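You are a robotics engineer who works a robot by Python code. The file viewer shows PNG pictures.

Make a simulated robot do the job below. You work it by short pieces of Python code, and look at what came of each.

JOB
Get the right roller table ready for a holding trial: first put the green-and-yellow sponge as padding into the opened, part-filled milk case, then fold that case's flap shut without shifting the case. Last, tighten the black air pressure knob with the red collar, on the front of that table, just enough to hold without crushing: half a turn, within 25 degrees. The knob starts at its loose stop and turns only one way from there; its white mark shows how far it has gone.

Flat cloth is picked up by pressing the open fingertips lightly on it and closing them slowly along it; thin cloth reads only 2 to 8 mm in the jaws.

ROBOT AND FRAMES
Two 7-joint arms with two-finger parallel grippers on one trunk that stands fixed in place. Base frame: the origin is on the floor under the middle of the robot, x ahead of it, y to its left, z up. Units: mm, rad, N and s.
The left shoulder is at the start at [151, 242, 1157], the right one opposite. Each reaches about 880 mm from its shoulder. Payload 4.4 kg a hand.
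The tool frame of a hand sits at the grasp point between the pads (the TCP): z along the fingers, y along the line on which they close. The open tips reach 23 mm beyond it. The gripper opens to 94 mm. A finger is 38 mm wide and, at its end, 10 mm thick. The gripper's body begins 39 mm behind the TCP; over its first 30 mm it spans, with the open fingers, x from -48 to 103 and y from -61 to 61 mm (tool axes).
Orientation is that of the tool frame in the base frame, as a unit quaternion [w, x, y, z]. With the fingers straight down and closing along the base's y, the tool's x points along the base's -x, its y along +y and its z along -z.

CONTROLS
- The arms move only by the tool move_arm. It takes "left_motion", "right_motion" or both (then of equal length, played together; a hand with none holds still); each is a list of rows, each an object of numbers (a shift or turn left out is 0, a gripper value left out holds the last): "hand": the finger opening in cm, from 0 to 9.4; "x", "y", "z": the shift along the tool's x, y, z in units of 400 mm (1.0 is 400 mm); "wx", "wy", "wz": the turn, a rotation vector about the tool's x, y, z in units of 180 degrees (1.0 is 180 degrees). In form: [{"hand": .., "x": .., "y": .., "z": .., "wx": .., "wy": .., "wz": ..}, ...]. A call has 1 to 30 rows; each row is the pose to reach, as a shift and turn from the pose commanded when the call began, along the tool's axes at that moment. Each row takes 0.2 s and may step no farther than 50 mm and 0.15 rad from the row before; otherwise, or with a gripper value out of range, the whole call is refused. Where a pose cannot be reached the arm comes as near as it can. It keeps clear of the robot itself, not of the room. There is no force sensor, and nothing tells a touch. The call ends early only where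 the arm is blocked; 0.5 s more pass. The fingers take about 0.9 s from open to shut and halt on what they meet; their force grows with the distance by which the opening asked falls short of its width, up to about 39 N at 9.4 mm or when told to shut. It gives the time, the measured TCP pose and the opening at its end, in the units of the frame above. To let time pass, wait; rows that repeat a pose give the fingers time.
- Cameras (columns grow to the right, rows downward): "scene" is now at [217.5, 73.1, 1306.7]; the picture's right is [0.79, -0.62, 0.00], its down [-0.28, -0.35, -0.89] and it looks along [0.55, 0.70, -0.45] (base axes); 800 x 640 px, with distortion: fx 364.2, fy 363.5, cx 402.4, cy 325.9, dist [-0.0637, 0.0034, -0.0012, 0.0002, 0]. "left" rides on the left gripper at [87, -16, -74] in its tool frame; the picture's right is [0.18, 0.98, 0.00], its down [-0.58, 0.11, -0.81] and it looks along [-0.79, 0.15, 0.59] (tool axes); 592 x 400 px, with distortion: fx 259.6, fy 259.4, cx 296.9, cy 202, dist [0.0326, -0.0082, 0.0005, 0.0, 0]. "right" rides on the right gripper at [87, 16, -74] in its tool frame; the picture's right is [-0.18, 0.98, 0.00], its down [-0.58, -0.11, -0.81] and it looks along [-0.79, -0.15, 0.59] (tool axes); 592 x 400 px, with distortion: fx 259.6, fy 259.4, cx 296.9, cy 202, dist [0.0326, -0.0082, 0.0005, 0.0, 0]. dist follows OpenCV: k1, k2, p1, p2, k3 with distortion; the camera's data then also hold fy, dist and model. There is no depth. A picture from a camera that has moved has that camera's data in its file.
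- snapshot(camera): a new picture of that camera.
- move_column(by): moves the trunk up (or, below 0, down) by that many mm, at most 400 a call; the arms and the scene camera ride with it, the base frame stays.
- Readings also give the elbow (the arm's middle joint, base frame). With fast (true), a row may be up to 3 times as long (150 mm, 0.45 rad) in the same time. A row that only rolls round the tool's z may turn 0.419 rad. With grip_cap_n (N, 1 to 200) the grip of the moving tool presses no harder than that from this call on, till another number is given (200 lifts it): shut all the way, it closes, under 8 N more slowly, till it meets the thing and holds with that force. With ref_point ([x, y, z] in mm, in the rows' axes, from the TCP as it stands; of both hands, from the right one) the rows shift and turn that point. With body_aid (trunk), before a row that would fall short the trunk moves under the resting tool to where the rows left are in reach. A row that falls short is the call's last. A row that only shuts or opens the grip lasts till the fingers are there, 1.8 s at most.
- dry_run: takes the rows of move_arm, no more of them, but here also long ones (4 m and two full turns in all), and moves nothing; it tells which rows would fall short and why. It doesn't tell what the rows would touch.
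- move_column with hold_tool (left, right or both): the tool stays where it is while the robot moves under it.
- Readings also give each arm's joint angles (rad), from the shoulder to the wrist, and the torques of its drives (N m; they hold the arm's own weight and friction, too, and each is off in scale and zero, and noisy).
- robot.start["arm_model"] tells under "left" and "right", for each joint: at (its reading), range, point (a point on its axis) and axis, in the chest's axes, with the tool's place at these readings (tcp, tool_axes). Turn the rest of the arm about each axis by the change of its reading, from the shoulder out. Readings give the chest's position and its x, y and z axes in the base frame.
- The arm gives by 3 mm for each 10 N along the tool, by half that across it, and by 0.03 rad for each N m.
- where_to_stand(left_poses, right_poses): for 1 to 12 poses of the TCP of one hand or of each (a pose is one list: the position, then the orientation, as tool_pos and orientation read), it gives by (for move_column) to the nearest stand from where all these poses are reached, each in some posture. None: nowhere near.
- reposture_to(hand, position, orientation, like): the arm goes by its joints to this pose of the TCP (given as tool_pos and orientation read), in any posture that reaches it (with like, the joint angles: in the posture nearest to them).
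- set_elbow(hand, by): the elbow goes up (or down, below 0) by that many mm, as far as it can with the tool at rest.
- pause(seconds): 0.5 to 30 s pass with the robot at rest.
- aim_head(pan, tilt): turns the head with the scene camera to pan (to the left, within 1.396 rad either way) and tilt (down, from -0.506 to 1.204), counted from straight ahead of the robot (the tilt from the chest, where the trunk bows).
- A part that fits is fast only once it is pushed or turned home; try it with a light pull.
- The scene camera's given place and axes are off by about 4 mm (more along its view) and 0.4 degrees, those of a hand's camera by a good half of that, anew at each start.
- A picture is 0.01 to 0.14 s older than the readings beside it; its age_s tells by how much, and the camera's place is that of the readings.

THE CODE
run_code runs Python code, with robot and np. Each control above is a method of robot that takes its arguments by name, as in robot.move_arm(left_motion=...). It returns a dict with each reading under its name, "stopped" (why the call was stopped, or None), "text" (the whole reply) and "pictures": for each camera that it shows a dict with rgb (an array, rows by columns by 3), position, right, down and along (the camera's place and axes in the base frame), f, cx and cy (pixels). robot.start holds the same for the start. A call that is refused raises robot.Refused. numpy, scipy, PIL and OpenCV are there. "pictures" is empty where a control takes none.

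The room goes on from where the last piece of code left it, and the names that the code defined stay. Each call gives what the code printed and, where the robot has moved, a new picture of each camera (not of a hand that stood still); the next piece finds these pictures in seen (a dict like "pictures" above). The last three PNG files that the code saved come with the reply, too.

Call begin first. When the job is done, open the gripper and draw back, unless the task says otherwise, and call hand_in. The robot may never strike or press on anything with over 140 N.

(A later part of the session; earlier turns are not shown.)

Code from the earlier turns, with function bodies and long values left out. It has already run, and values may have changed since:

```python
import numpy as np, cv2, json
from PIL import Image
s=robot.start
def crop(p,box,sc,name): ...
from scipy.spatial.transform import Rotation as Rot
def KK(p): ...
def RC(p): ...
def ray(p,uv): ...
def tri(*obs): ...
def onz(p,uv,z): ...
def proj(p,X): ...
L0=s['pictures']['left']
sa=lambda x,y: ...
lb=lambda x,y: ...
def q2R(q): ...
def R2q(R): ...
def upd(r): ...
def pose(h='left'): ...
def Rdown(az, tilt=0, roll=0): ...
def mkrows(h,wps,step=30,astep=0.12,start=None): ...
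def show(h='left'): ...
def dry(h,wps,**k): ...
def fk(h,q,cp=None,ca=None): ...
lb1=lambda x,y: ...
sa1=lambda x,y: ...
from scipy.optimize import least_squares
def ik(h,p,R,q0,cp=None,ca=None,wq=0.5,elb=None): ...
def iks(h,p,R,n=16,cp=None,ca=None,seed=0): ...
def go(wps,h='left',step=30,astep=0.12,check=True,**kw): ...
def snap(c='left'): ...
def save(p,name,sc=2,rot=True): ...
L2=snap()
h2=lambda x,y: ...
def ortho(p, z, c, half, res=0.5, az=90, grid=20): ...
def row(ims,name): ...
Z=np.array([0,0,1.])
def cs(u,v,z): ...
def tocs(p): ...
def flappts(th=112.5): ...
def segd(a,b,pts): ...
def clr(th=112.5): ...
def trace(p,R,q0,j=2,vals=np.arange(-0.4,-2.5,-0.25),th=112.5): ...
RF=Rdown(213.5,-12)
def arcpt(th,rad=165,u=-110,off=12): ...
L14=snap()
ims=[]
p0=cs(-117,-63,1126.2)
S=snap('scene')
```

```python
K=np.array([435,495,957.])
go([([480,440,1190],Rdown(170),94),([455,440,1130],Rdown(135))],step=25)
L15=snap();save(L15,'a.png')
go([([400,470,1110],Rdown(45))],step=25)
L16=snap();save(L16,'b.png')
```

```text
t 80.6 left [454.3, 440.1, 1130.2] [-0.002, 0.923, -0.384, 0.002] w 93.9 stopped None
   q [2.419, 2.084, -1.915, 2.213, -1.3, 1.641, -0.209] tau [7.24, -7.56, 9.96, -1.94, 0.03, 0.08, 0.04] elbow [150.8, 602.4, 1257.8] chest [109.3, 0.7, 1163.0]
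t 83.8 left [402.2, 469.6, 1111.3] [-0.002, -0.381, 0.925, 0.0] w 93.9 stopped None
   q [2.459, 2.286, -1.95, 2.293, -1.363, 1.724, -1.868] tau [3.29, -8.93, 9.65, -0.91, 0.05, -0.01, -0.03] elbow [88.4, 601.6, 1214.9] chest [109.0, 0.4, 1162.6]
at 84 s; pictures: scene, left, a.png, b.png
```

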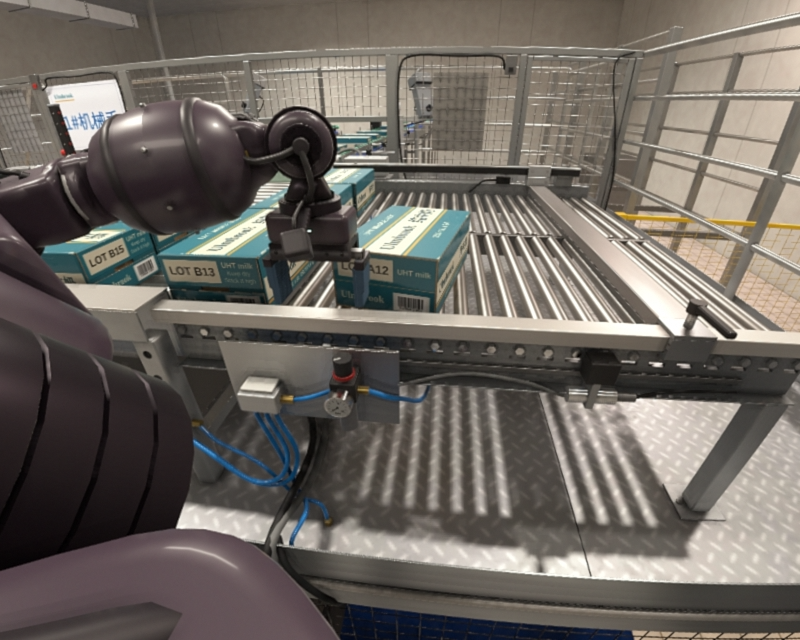

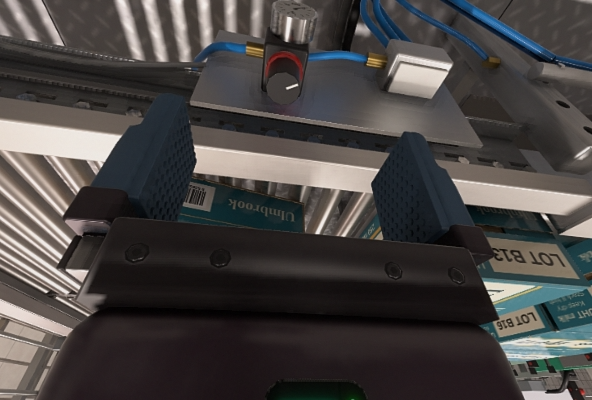

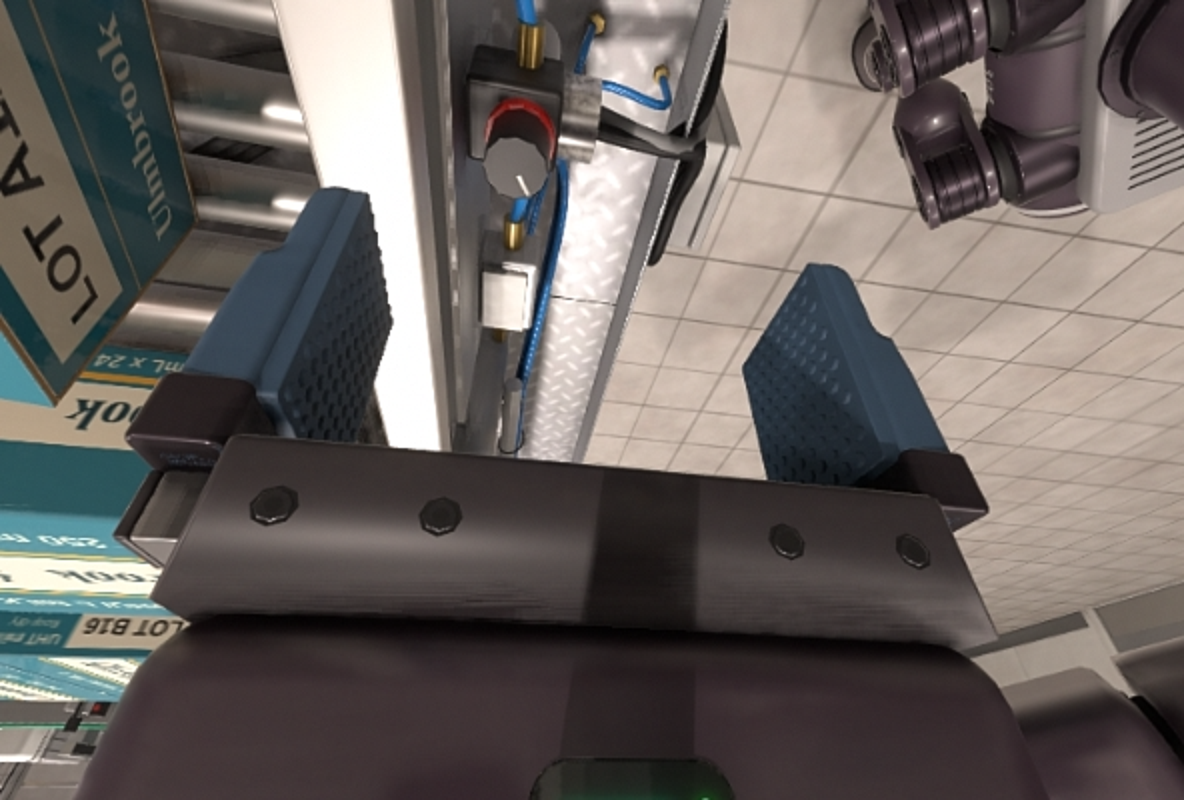

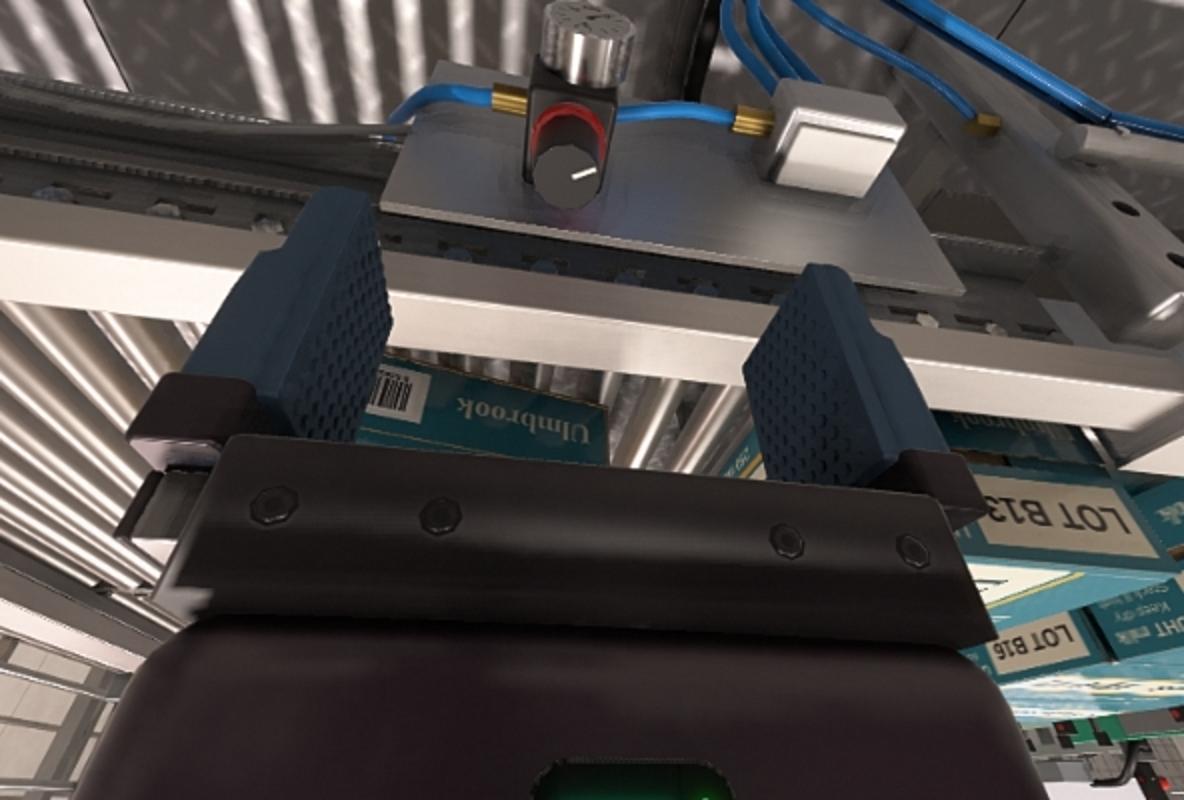

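```python
crop(L15,(190,0,320,130),7,'a.png');crop(L16,(220,0,350,130),7,'b.png')
print('knob top',tri((L15,h2(516,168)),(L16,h2(566,176))))
print('mark in',tri((L15,h2(520,175)),(L16,h2(573,178))),'mark out',tri((L15,h2(528,195)),(L16,h2(595,170))))
print('plate TR',tri((L16,h2(380,209)),(L2,h2(419,51)),(L0,lb(133,297))))
print('plate TL',tri((L16,h2(963,294)),(L2,h2(852,53))))
def line3(*obs):
    # obs: (pic,uv1,uv2) -> 3D line from planes
    N=[];b=[]
    for p,a,c in obs:
        o,d1=ray(p,a);_,d2=ray(p,c);n=np.cross(d1,d2);n/=np.linalg.norm(n);N.append(n);b.append(n@o)
    N=np.array(N);d=np.linalg.svd(N)[2][-1]
    x=np.linalg.lstsq(np.vstack([N,d]),np.append(b,d@K),rcond=None)[0];return x,d,N@x-b
print('rail top front',line3((L15,h2(396,0),h2(441,445)),(L16,h2(392,289),h2(742,332)),(L2,h2(0,80),h2(1040,86))))
print('rail top back',line3((L15,h2(274,0),h2(319,185)),(L16,h2(390,345),h2(742,386)),(L2,h2(0,131),h2(1003,141))))
print('rail bottom front',line3((L15,h2(420,0),h2(452,445)),(L16,h2(385,253),h2(770,304))))
```

```text
knob top (array([437.695, 495.22 , 959.864]), [1.4, 1.4])
mark in (array([434.667, 495.868, 962.124]), [0.6, 0.6]) mark out (array([424.438, 499.046, 961.979]), [1.1, 1.1])
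plate TR (array([521.204, 456.25 , 958.462]), [1.2, 0.9, 2.1])
plate TL (array([294.518, 685.517, 952.431]), [0.4, 0.4])
rail top front (array([ 462.286,  523.868, 1005.602]), array([-0.701,  0.712, -0.029]), array([-0.556, -0.207,  0.744]))
rail top back (array([ 488.882,  548.333, 1007.894]), array([-0.69 ,  0.723, -0.027]), array([-1.646, -0.219,  1.845]))
rail bottom front (array([460.955, 521.775, 985.465]), array([-0.702,  0.712, -0.03 ]), array([0., 0.]))
at 84 s; pictures: a.png, b.png
```

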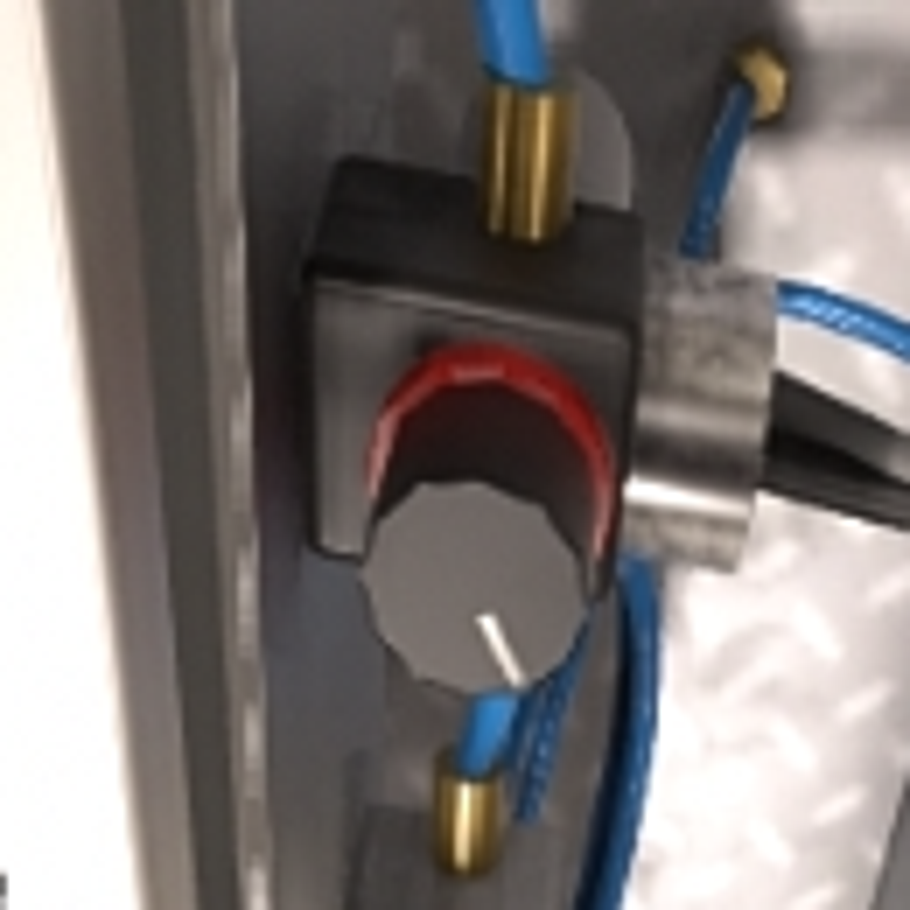

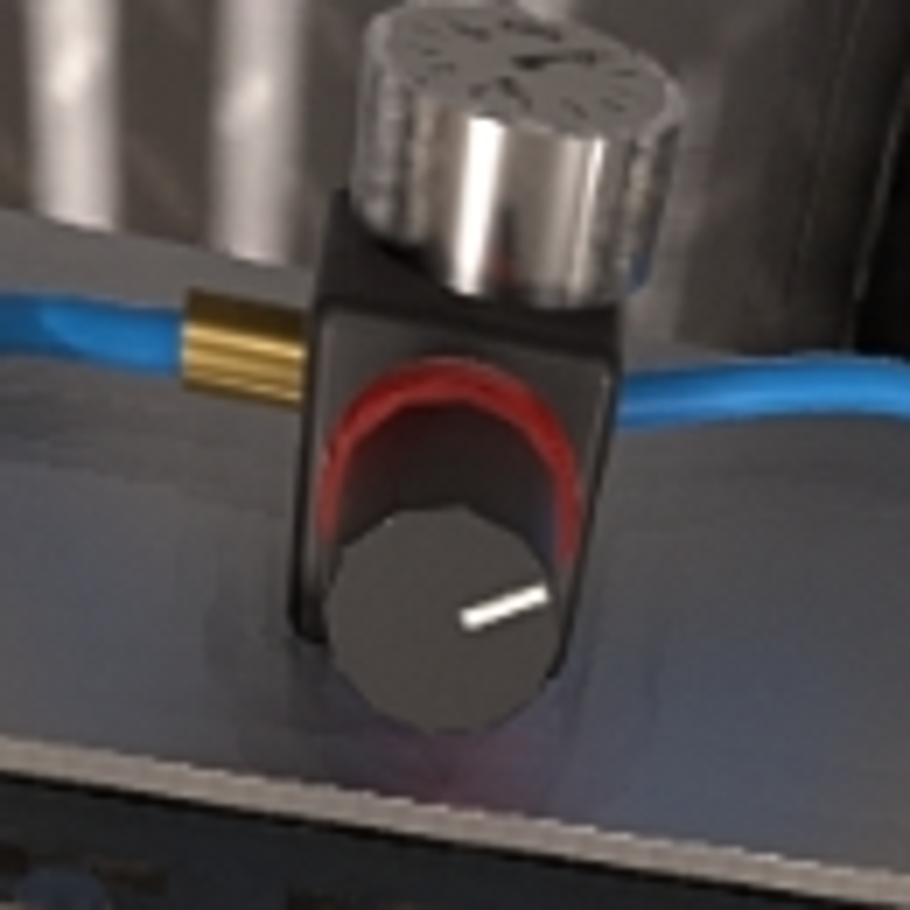

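```python
LT=dict(L16);LT['position']=np.array([87,-16,-74.]);p_,R_=pose()
for k in('right','down','along'): LT[k]=R_.T@L16[k]
LT['position']=R_.T@(L16['position']-p_);print(LT['position'],LT['along'])
def ony(uv,y):
    o,d=ray(LT,uv);return o+d*(y-o[1])/d[1]
for uv in [(368,193),(392,320),(272,395),(358,440)]: print('L',uv,ony(h2(*uv),-47))
for uv in [(808,265),(743,368),(880,455),(767,480)]: print('R',uv,ony(h2(*uv),47))
za=lambda x,y:(x/7+190-.5,y/7-.5);zb=lambda x,y:(x/7+220-.5,y/7-.5)
Kt,e=tri((L15,za(475,588)),(L16,zb(443,619)));print(Kt,e)
print('mark',tri((L15,za(485,617)),(L16,zb(465,620))),tri((L15,za(520,682)),(L16,zb(545,594))))
print('body corners',tri((L15,za(636,328)),(L16,zb(318,305))),tri((L15,za(308,272)),(L16,zb(298,632))))
row([ortho(p,961,Kt,60,0.25,az=44.6,grid=10) for p in (L15,L16)],'a.png')
row([ortho(p,930,Kt,60,0.25,az=44.6,grid=10) for p in (L15,L16)],'b.png')
```

```text
[ 87.598 -18.901 -74.006] [-0.792  0.149  0.593]
L (368, 193) [ 31.866 -47.      6.314]
L (392, 320) [  1.413 -47.      7.015]
L (272, 395) [ 32.568 -47.    -36.698]
L (358, 440) [ -1.528 -47.    -21.631]
R (808, 265) [16.652 47.    28.605]
R (743, 368) [-21.55   47.     27.833]
R (880, 455) [ 16.862  47.    -24.975]
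R (767, 480) [-21.892  47.     -9.791]
[437.725 495.549 959.788] [1.3, 1.3]
mark (array([434.616, 496.235, 962.031]), [1.2, 1.2]) (array([424.174, 499.084, 961.663]), [1.0, 1.0])
body corners (array([439.389, 468.104, 921.223]), [1.2, 1.2]) (array([471.258, 501.184, 922.309]), [1.3, 1.3])
at 84 s; pictures: a.png, b.png
```

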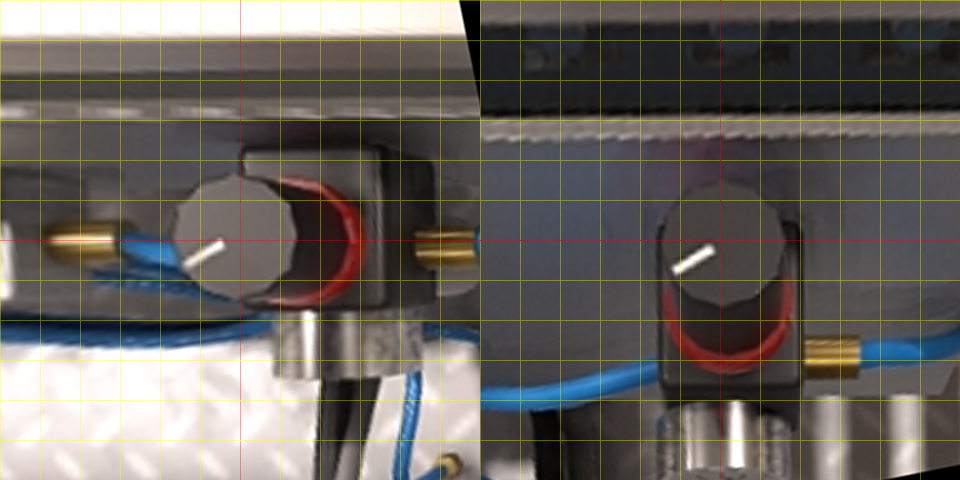

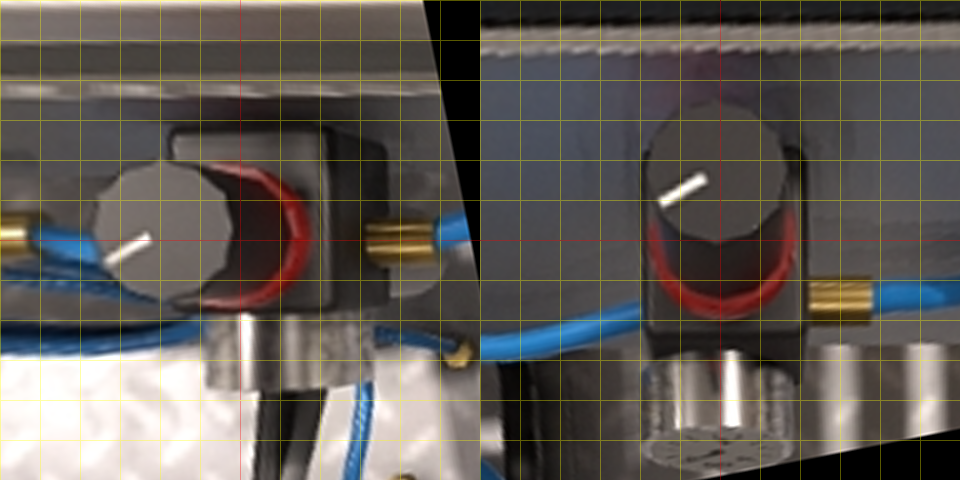

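```python
K=np.array([437.7,495.5,960.5]);TA=44.6
def kpose(az,dz=0,back=14,tilt=20,K_=None):
    K_=K if K_ is None else K_
    a=np.radians(az);return K_-back*np.array([np.cos(a),np.sin(a),0])+dz*Z,Rdown(az,tilt)
r=upd(robot.move_column(by=100));show()
dry('left',[kpose(TA,110,back=30),kpose(TA+30,50),kpose(TA+30,0),kpose(TA,0),kpose(TA-30,0),kpose(TA-30,50)],step=50)
go([kpose(TA,110,back=30)],step=25)
go([kpose(TA,50,back=20)+(44,)],step=15)
L17=snap();save(L17,'a.png')
```

```text
t 85.6 left [404.2, 470.1, 1208.9] [-0.004, -0.383, 0.924, -0.002] w 93.9 stopped None
   q [1.267, 2.009, -1.162, 2.143, -1.229, 1.45, -1.909] tau [8.89, 9.23, 10.03, -2.81, 0.13, 0.16, -0.02] elbow [78.5, 593.9, 1402.9] chest [49.1, -0.7, 1261.6]
every row is in reach
t 87.1 left [416.0, 472.5, 1069.2] [0.16, -0.374, 0.911, 0.066] w 93.9 stopped None
   q [1.014, 1.899, -1.297, 2.306, -1.946, 1.1, -1.513] tau [9.99, 12.69, 9.1, 0.09, -0.22, 0.0, 0.03] elbow [115.2, 600.0, 1375.3] chest [47.7, -0.1, 1261.9]
t 88.4 left [421.7, 483.7, 1012.7] [0.163, -0.374, 0.91, 0.069] w 69.0 stopped None
   q [0.923, 1.812, -1.344, 2.234, -2.084, 1.025, -1.452] tau [9.97, 12.77, 8.77, 0.14, -0.25, 0.09, -0.09] elbow [135.8, 607.6, 1349.1] chest [47.6, -0.2, 1261.9]
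at 89 s; pictures: scene, right, left, a.png
```

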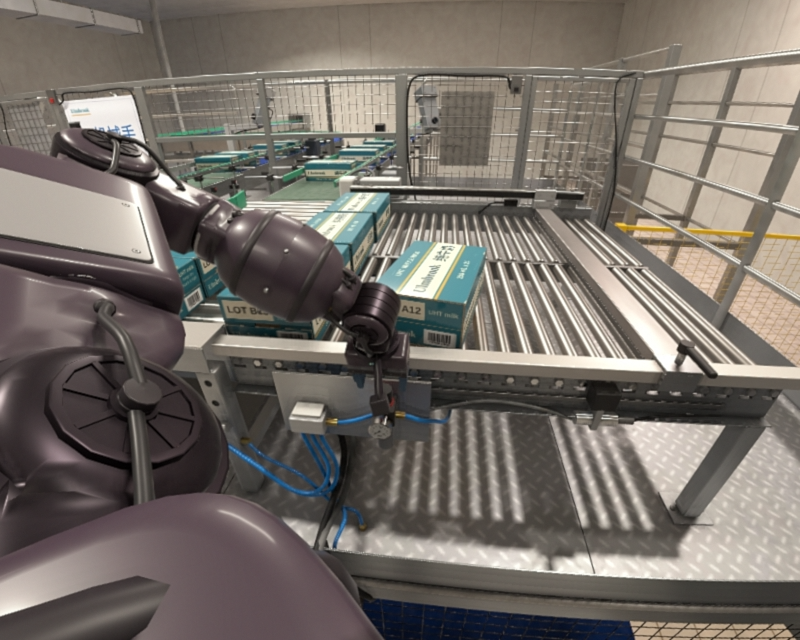

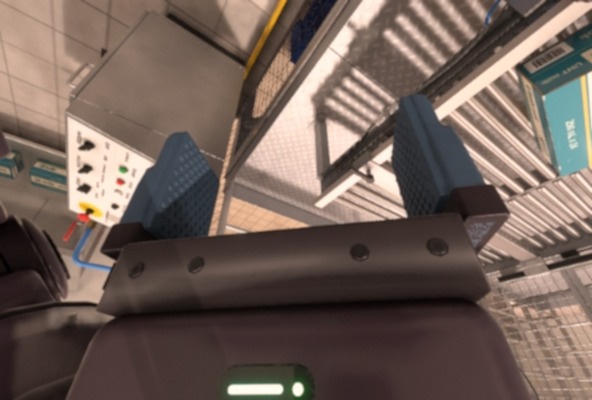

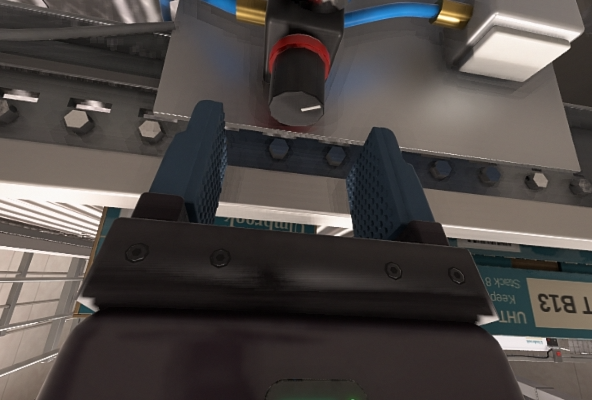

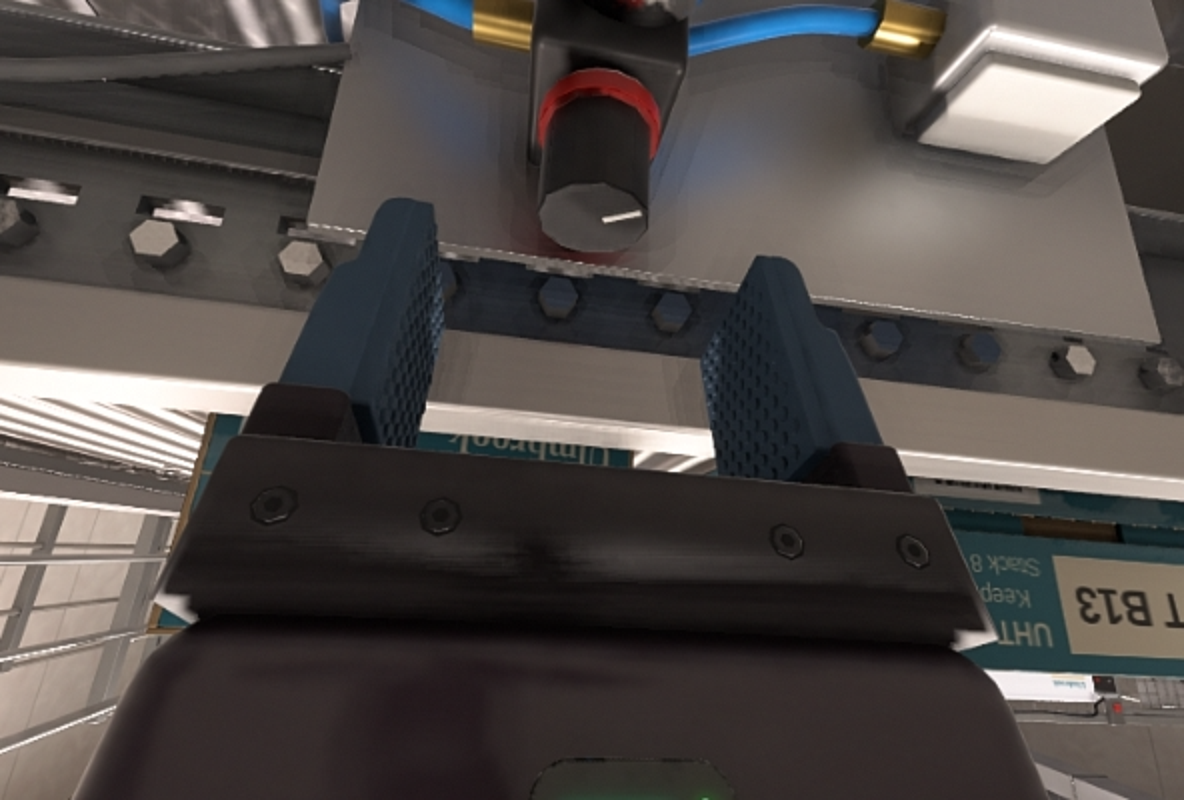

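```python
views=[]
for az in (TA-30,TA,TA+30):
    go([kpose(az,40,back=20)+(44,)],step=15,astep=0.1)
    upd(robot.pause(seconds=0.6));rr=robot.snapshot(camera='left');upd(rr);p=rr['pictures']['left'];views.append(p)
    p_,R_=pose();print(R_.T@(p['position']-p_),p_)
row([np.array(Image.fromarray(p['rgb']).crop((250,60,350,160)).resize((500,500),Image.BICUBIC)) for p in views],'a.png')
row([ortho(p,K[2],K,30,0.12,az=TA,grid=5) for p in views],'b.png')
```

```text
t 90.8 left [417.2, 490.8, 1001.1] [0.173, -0.122, 0.977, 0.02] w 44.0 stopped None
   q [0.864, 1.874, -1.372, 2.204, -2.044, 0.731, -2.039] tau [9.03, 13.99, 8.46, 0.4, -0.17, -0.17, 0.0] elbow [117.8, 605.3, 1361.5] chest [47.5, -0.2, 1261.9]
[ 86.451 -18.535 -73.014] [ 417.4  490.6 1001.2]
t 93.0 left [425.1, 481.9, 1001.4] [0.161, -0.375, 0.911, 0.066] w 44.0 stopped None
   q [0.874, 1.78, -1.311, 2.213, -2.101, 1.021, -1.44] tau [10.66, 13.75, 8.77, 0.37, -0.29, 0.13, -0.03] elbow [140.9, 607.8, 1339.4] chest [47.6, -0.2, 1261.9]
[ 88.662 -18.077 -73.215] [ 425.1  481.9 1001.5]
t 95.3 left [431.0, 474.9, 999.0] [0.14, -0.598, 0.781, 0.108] w 44.0 stopped None
   q [0.918, 1.674, -1.304, 2.161, -2.03, 1.265, -0.955] tau [12.36, 13.5, 9.72, 1.17, -0.28, 0.2, -0.06] elbow [172.5, 604.0, 1318.3] chest [45.4, -0.7, 1265.1]
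[ 87.5   -16.96  -74.842] [431.1 474.9 998.7]
at 96 s; pictures: scene, left, a.png, b.png
```

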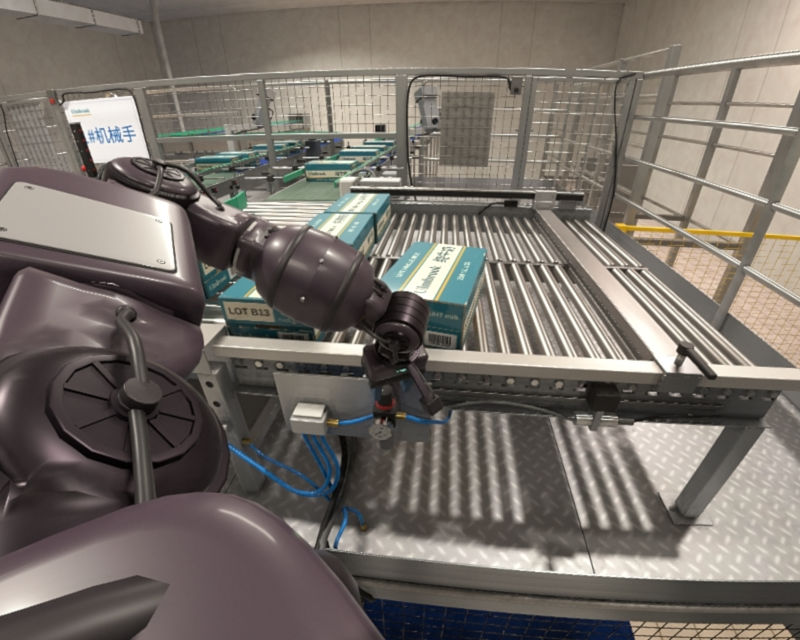

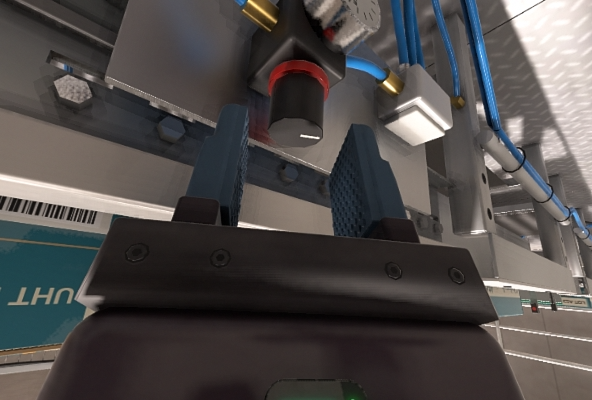

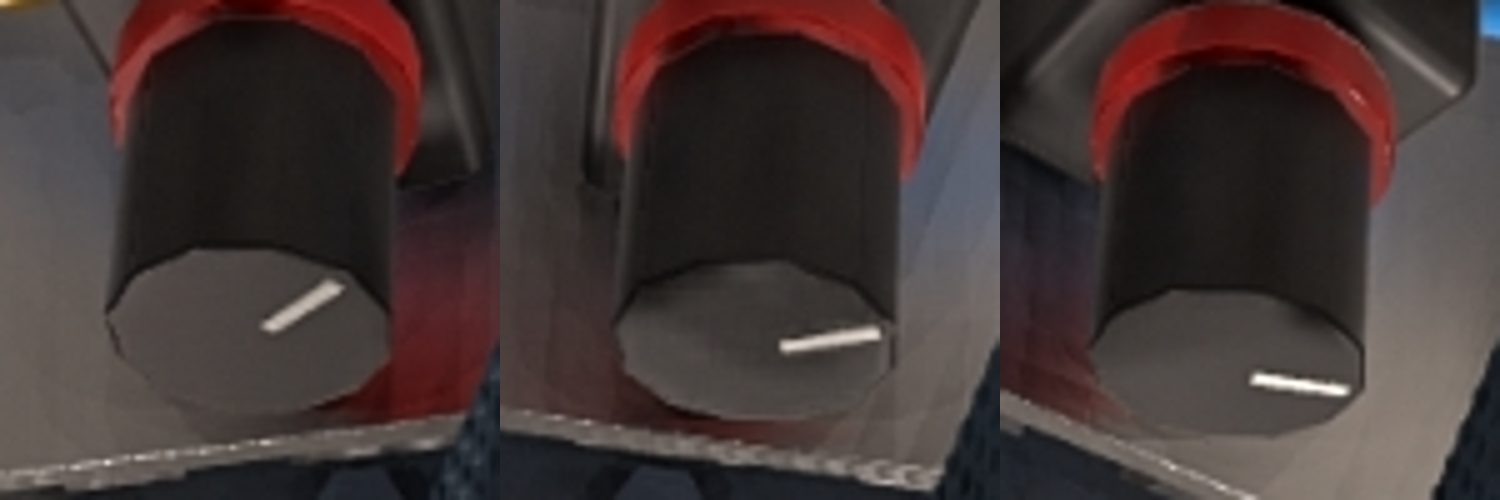

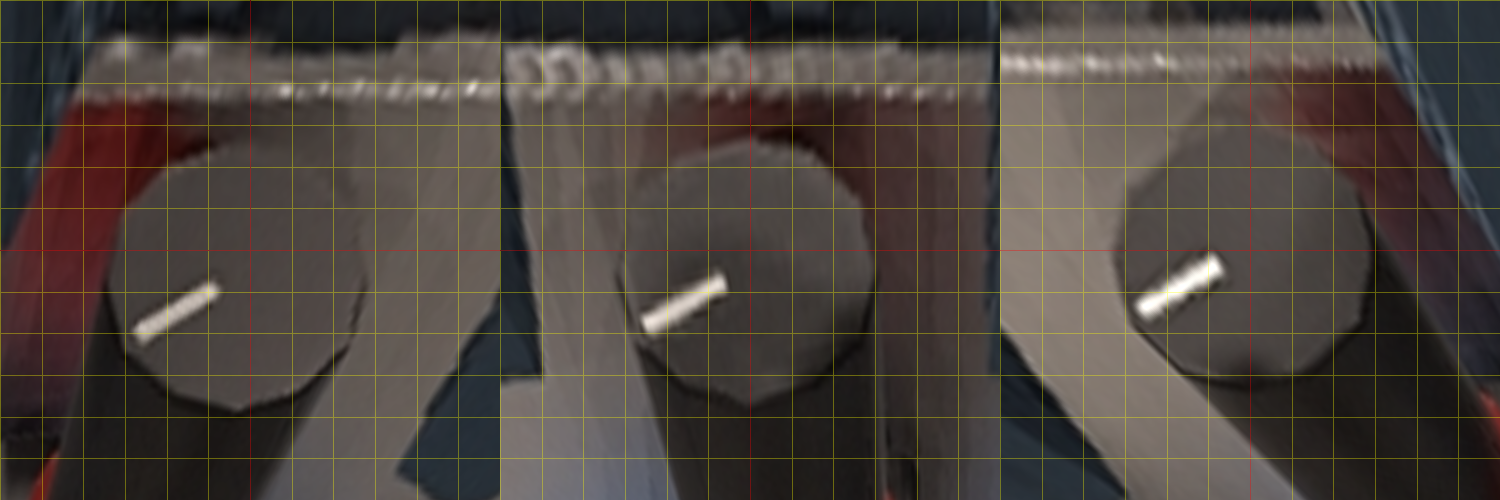

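```python
CN=np.array([87,-16,-74.]);Rn=np.array([LT['right'],LT['down'],LT['along']]).T
Rn=np.mean([q2R(s['left_orientation']).T@RC(L0),Rn,pose()[1].T@RC(views[2])],0);u_,_,v_=np.linalg.svd(Rn);Rn=u_@v_
def toolpose(p):
    R=RC(p)@Rn.T;u_,_,v_=np.linalg.svd(R);R=u_@v_;return p['position']-R@CN,R
def camt(x): 
    R=Rn@Rot.from_rotvec(x[3:6]).as_matrix();d=dict(L16);d.update(position=CN+x[:3],right=R[:,0],down=R[:,1],along=R[:,2]);return d
kobs=[(views[0],(299.5,125.5)),(views[1],(300.5,127.5)),(views[2],(295.3,131.9)),(L15,za(475,588)),(L16,zb(443,619)),(L17,h2(594,217))]
fobs=[(1,-47,h2(368,193)),(-1,-47,h2(392,320)),(1,47,h2(808,265)),(-1,47,h2(743,368))]
def f(x):
    c=camt(x);e=[]
    for p,uv in kobs:
        t,R=toolpose(p);e+=list((proj(c,R.T@(x[6:9]-t))[0]-uv)/1.5)
    for sx,y,uv in fobs: e+=list((proj(c,[sx*x[9],y,x[10]])[0]-uv)/1.5)
    return np.concatenate([e,x[:3]/2,x[3:6]/0.005,[(x[9]-18.5)/1,(x[10]-22)/1]])
rr=least_squares(f,np.r_[np.zeros(6),K,18.5,22]);X=rr.x;print(X,rr.fun.round(1))
CT=camt(X)
def corr(p):
    t,R=toolpose(p);d=dict(p);d.update(position=t+R@CT['position'],right=R@CT['right'],down=R@CT['down'],along=R@CT['along']);return d
K2=X[6:9]
row([ortho(corr(p),K2[2],K2,30,0.12,az=TA,grid=5) for p in views],'b.png')
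print(toolpose(views[2])[0],pose()[0])
print('plate',[ (tri((corr(L16),h2(380,209)),(corr(L17),h2(307,224)))),(tri((corr(L16),h2(963,294)),(corr(L17),h2(1159,343)),(corr(L2),h2(852,53))))])
x,d,e=line3((corr(L15),h2(396,0),h2(441,445)),(corr(L17),h2(0,365),h2(1184,478)),(corr(L16),h2(392,289),h2(742,332)));print(x,d,e,(x-K2)[:2]@[.712,.702])
```

```text
[ -3.141   1.674   0.647   0.001   0.002   0.    435.497 496.422 960.984  18.012  21.962] [ 0.   0.5  0.2  0.6 -0.3 -0.2 -0.2 -0.4  1.  -0.8 -0.2 -0.5  0.6  0.1  0.2  0.8 -0.3 -0.1 -0.6 -0.3 -1.6  0.8  0.3  0.3  0.3  0.  -0.5 -0. ]
[431.575 473.996 999.466] [431.1 474.9 998.7]
plate [(array([526.516, 461.545, 952.943]), [0.3, 0.3]), (array([294.499, 686.027, 954.891]), [1.5, 1.7, 0.7])]
[ 461.739  520.317 1010.926] [-0.708  0.707 -0.01 ] [ 0.117  0.106 -0.192] 35.45835273468205
at 96 s; pictures: b.png
```

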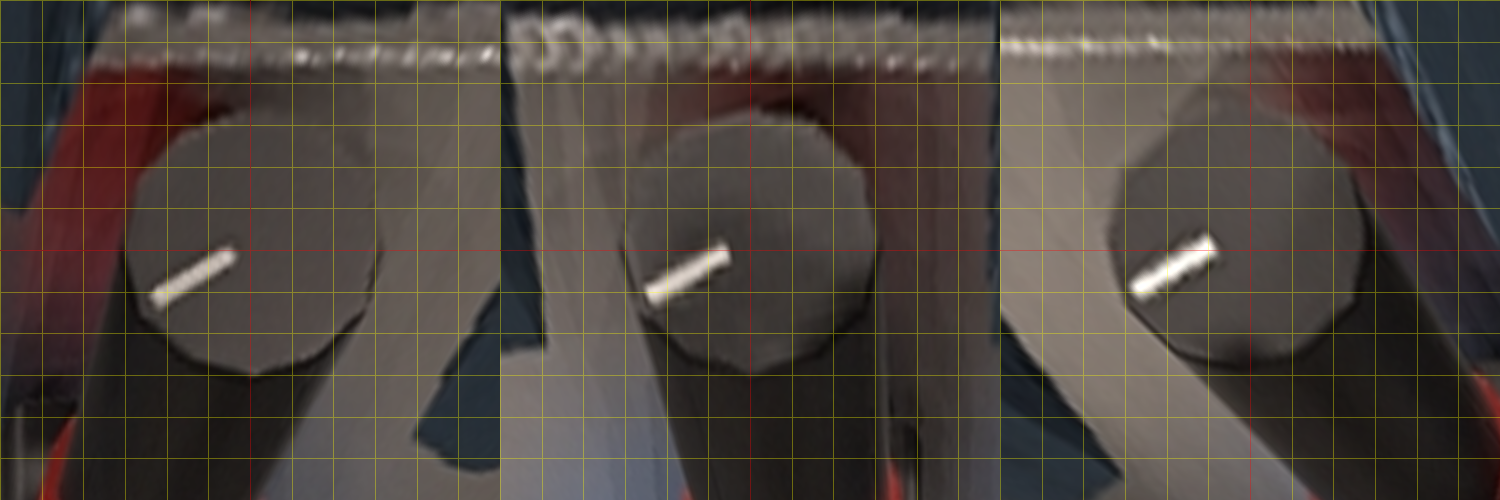

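```python
K=K2.copy()
def kp(az,dz=-1,back=14): return kpose(az,dz,back,25)
def look():
    rr=robot.snapshot(camera='left');upd(rr);return rr['pictures']['left']
def gok(wps,step=8,astep=0.08,**kw):
    p=look();t,R=toolpose(p);t=0.7*t+0.3*pose()[0]
    rows=mkrows('left',wps,step=step,astep=astep,start=(t,R));assert len(rows)<=30
    tx=robot.dry_run(left_motion=rows)['text']
    if 'every row is in reach' not in tx: print(tx);raise RuntimeError
    r=upd(robot.move_arm(left_motion=rows,**kw));show();return r
def knobview(p,name=None):
    im=ortho(corr(p),K[2],K,30,0.12,az=TA,grid=5)
    g=cv2.cvtColor(ortho(corr(p),K[2],K,30,0.12,az=TA,grid=0),cv2.COLOR_RGB2GRAY).astype(float)
    yy,xx=np.mgrid[:500,:500];m=(g>150)&((xx-250)**2+(yy-250)**2<125**2)
    if m.sum()>100:
        pts=np.c_[xx[m]-250,250-yy[m]];c=pts.mean(0);d=np.linalg.svd(pts-c,full_matrices=False)[2][0];d*=np.sign(d@c)
        a=(np.degrees(np.arctan2(d[1],d[0]))+TA-90)%360;print('mark az %.1f turned cw %.1f  n=%d'%(a,(164.3-a+20)%360-20,m.sum()))
    return im
gok([kp(TA+30,22)]);gok([kp(TA+30)],step=5)
p=look();print(toolpose(p)[0],kp(TA+30)[0]);row([knobview(views[1]),knobview(p)],'b.png');save(p,'a.png')
```

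```text
t 96.8 left [433.2, 483.0, 983.3] [0.171, -0.593, 0.776, 0.131] w 44.0 stopped None
   q [0.894, 1.639, -1.323, 2.143, -2.14, 1.297, -0.909] tau [12.23, 13.99, 8.94, 1.56, -0.45, 0.35, -0.01] elbow [180.6, 601.2, 1309.6] chest [45.1, 0.0, 1265.9]
t 98.3 left [428.9, 482.8, 960.1] [0.171, -0.592, 0.777, 0.131] w 44.0 stopped None
   q [0.859, 1.606, -1.339, 2.124, -2.189, 1.274, -0.883] tau [12.23, 14.84, 8.75, 1.48, -0.44, 0.36, 0.05] elbow [186.3, 601.9, 1292.8] chest [45.1, -0.1, 1265.9]
[429.915 482.075 960.153] [431.779 482.925 959.984]
mark az 164.7 turned cw -0.4  n=1393
mark az 169.6 turned cw -5.3  n=2385
at 98 s; pictures: scene, left, b.png, a.png
```

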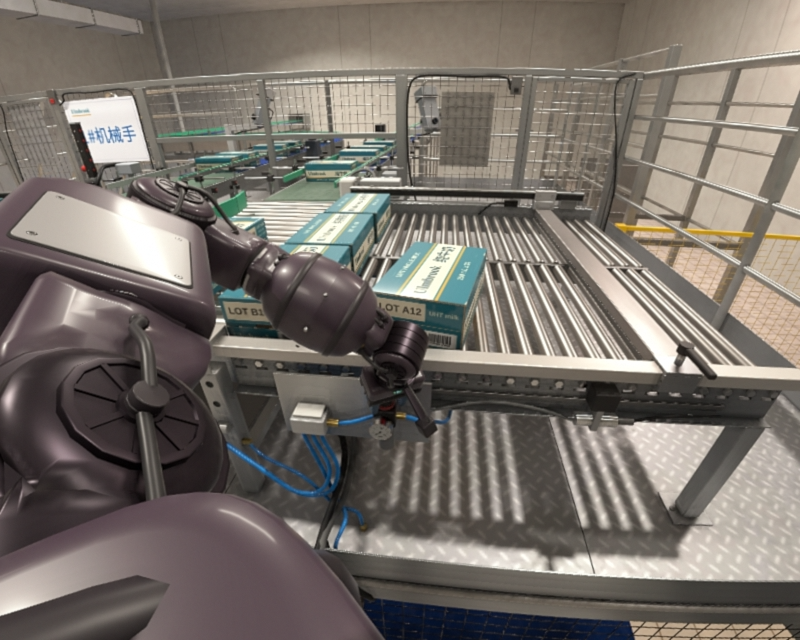

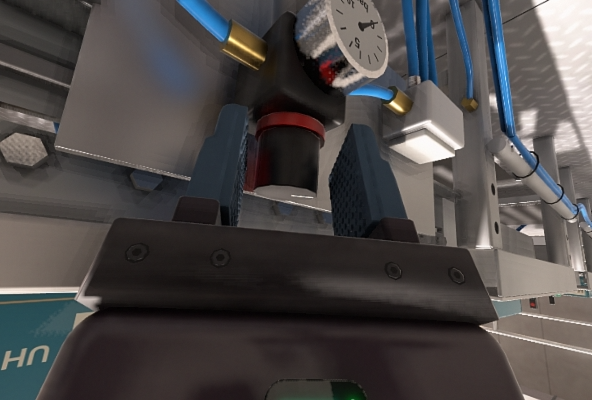

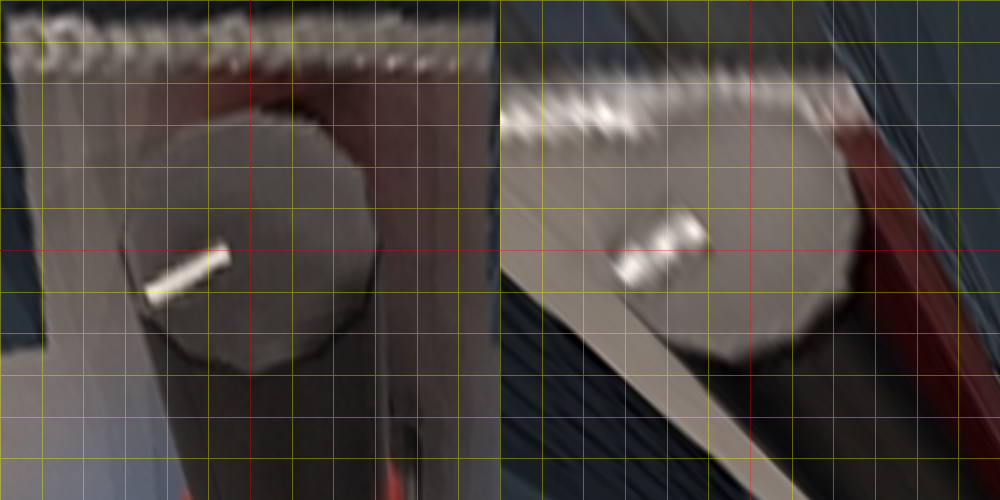

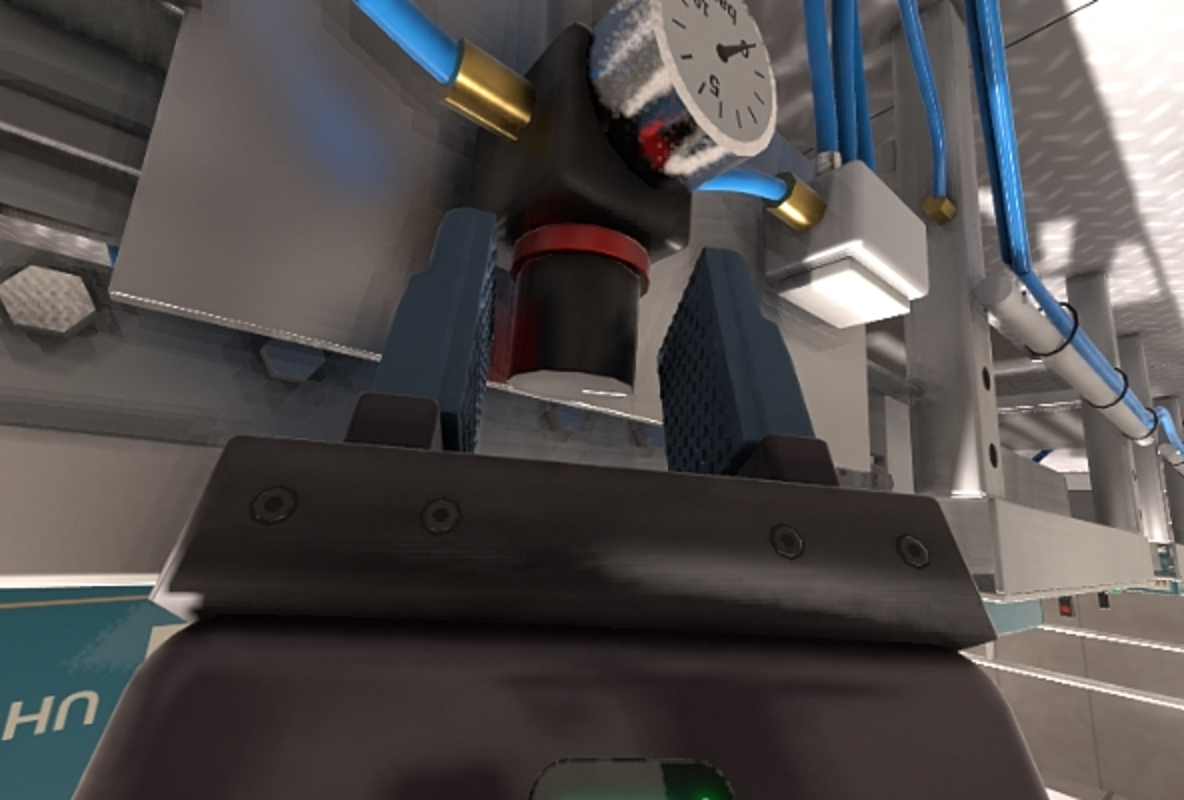

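```python
def knob_in_tool(a,b,D=30.3):
    o,d1=ray(CT,a);_,d2=ray(CT,b);ang=np.arccos(d1@d2);d=d1+d2;d/=np.linalg.norm(d);return o+d*(D/2)/np.sin(ang/2)
kt=knob_in_tool(h2(508,378),h2(634,390));t,R=toolpose(p);print(kt,R.T@(K-t))
dy=0.5*(kt[1]+(R.T@(K-t))[1]);print(dy)
r=upd(robot.move_arm(left_motion=[{'y':float(dy)/400}]*2));show()
r=upd(robot.move_arm(left_motion=[{'hand':0}],grip_cap_n=15));show()
upd(robot.pause(seconds=0.8));p=look();show();print(toolpose(p)[0]);save(p,'a.png')
```

```text
[-13.453  -1.505   5.136] [-14.247  -1.582   5.677]
-1.543830439384117
t 98.7 left [430.8, 484.2, 959.1] [0.17, -0.593, 0.776, 0.132] w 44.0 stopped None
   q [0.859, 1.604, -1.337, 2.121, -2.187, 1.274, -0.885] tau [13.17, 14.05, 8.85, 1.77, -0.34, 0.3, -0.01] elbow [185.9, 603.0, 1290.3] chest [45.1, -0.1, 1265.9]
t 100.1 left [431.2, 483.9, 959.6] [0.17, -0.592, 0.777, 0.132] w 31.8 stopped None
   q [0.86, 1.604, -1.337, 2.121, -2.185, 1.274, -0.887] tau [12.36, 14.47, 8.59, 1.69, -0.31, 0.33, -0.03] elbow [185.9, 603.0, 1290.3] chest [45.1, -0.1, 1266.0]
t 100.9 left [431.2, 483.9, 959.6] [0.17, -0.592, 0.777, 0.132] w 31.8 stopped None
   q [0.86, 1.604, -1.337, 2.121, -2.185, 1.274, -0.887] tau [12.29, 14.24, 8.5, 1.59, -0.34, 0.35, -0.06] elbow [185.9, 603.0, 1290.3] chest [45.0, -0.1, 1265.9]
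[432.789 482.917 960.816]
at 101 s; pictures: scene, left, a.png
```

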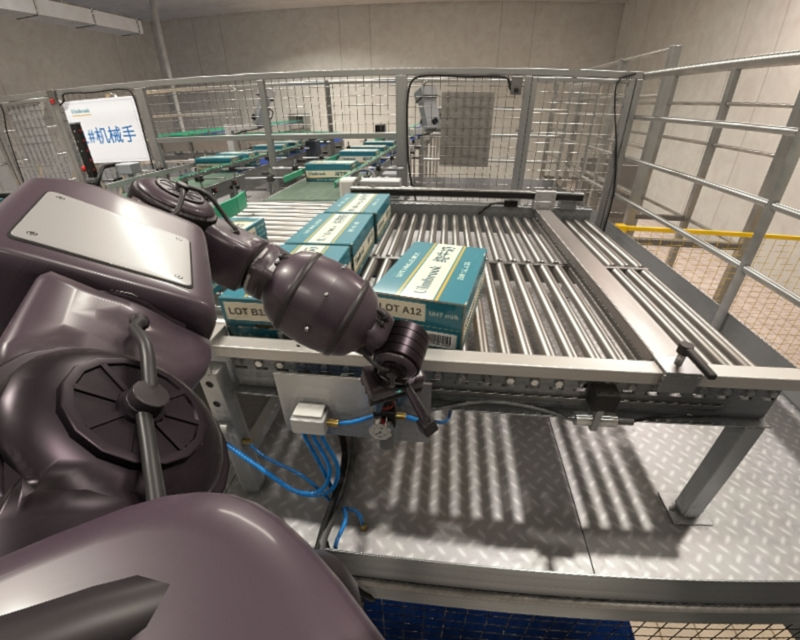

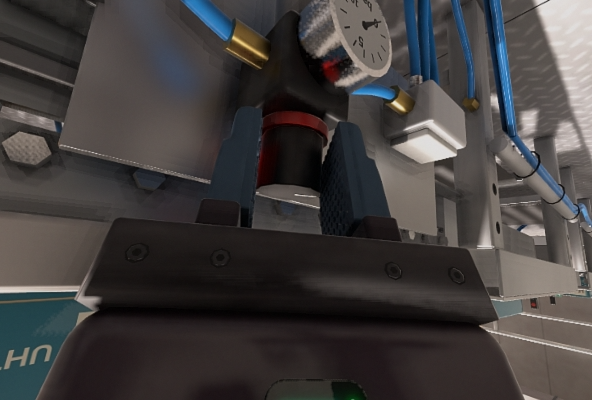

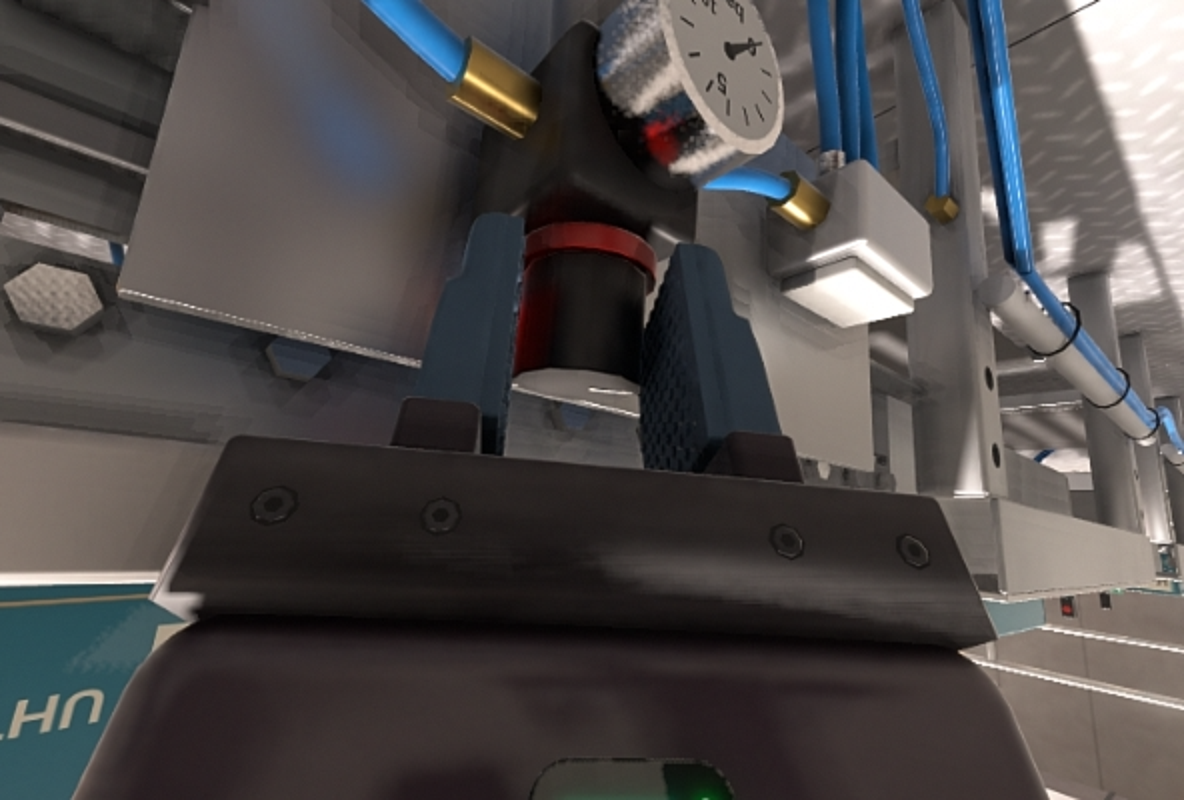

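```python
def turn(deg,kt=np.array([-14.2,0,5.6]),st=4.):
    R=pose()[1];ax=R.T@Z;n=int(np.ceil(abs(deg)/st));rows=[]
    for i in range(1,n+1):
        rv=ax*np.radians(-deg*i/n);d=kt-Rot.from_rotvec(rv).apply(kt)
        rows.append(dict(x=float(d[0]/400),y=float(d[1]/400),z=float(d[2]/400),wx=float(rv[0]/np.pi),wy=float(rv[1]/np.pi),wz=float(rv[2]/np.pi)))
    tx=robot.dry_run(left_motion=rows)['text']
    if 'every row is in reach' not in tx: print(tx);raise RuntimeError
    r=upd(robot.move_arm(left_motion=rows));show()
    R=pose()[1];print('hand az',np.degrees(np.arctan2(R[1,1],R[0,1]))-90,'axis pt',pose()[0]+R@kt)
pa=p
turn(20);p=look()
cz=lambda p:np.array(Image.fromarray(p['rgb']).crop((240,0,420,220)).resize((540,660),Image.BICUBIC))
row([cz(pa),cz(p)],'a.png');row([knobview(pa),knobview(p)],'b.png')
```

```text
t 102.2 left [425.9, 484.7, 960.6] [0.192, -0.448, 0.868, 0.099] w 32.2 stopped None
   q [0.826, 1.672, -1.354, 2.173, -2.3, 1.103, -1.154] tau [11.46, 16.44, 8.68, 1.44, -0.78, 0.54, -0.11] elbow [165.6, 609.0, 1308.1] chest [45.0, -0.2, 1265.9]
hand az 54.59701736168171 axis pt [434.727 497.12  961.51 ]
mark az 168.6 turned cw -4.3  n=2240
mark az 144.4 turned cw 19.9  n=1655
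at 102 s; pictures: scene, left, a.png, b.png
```

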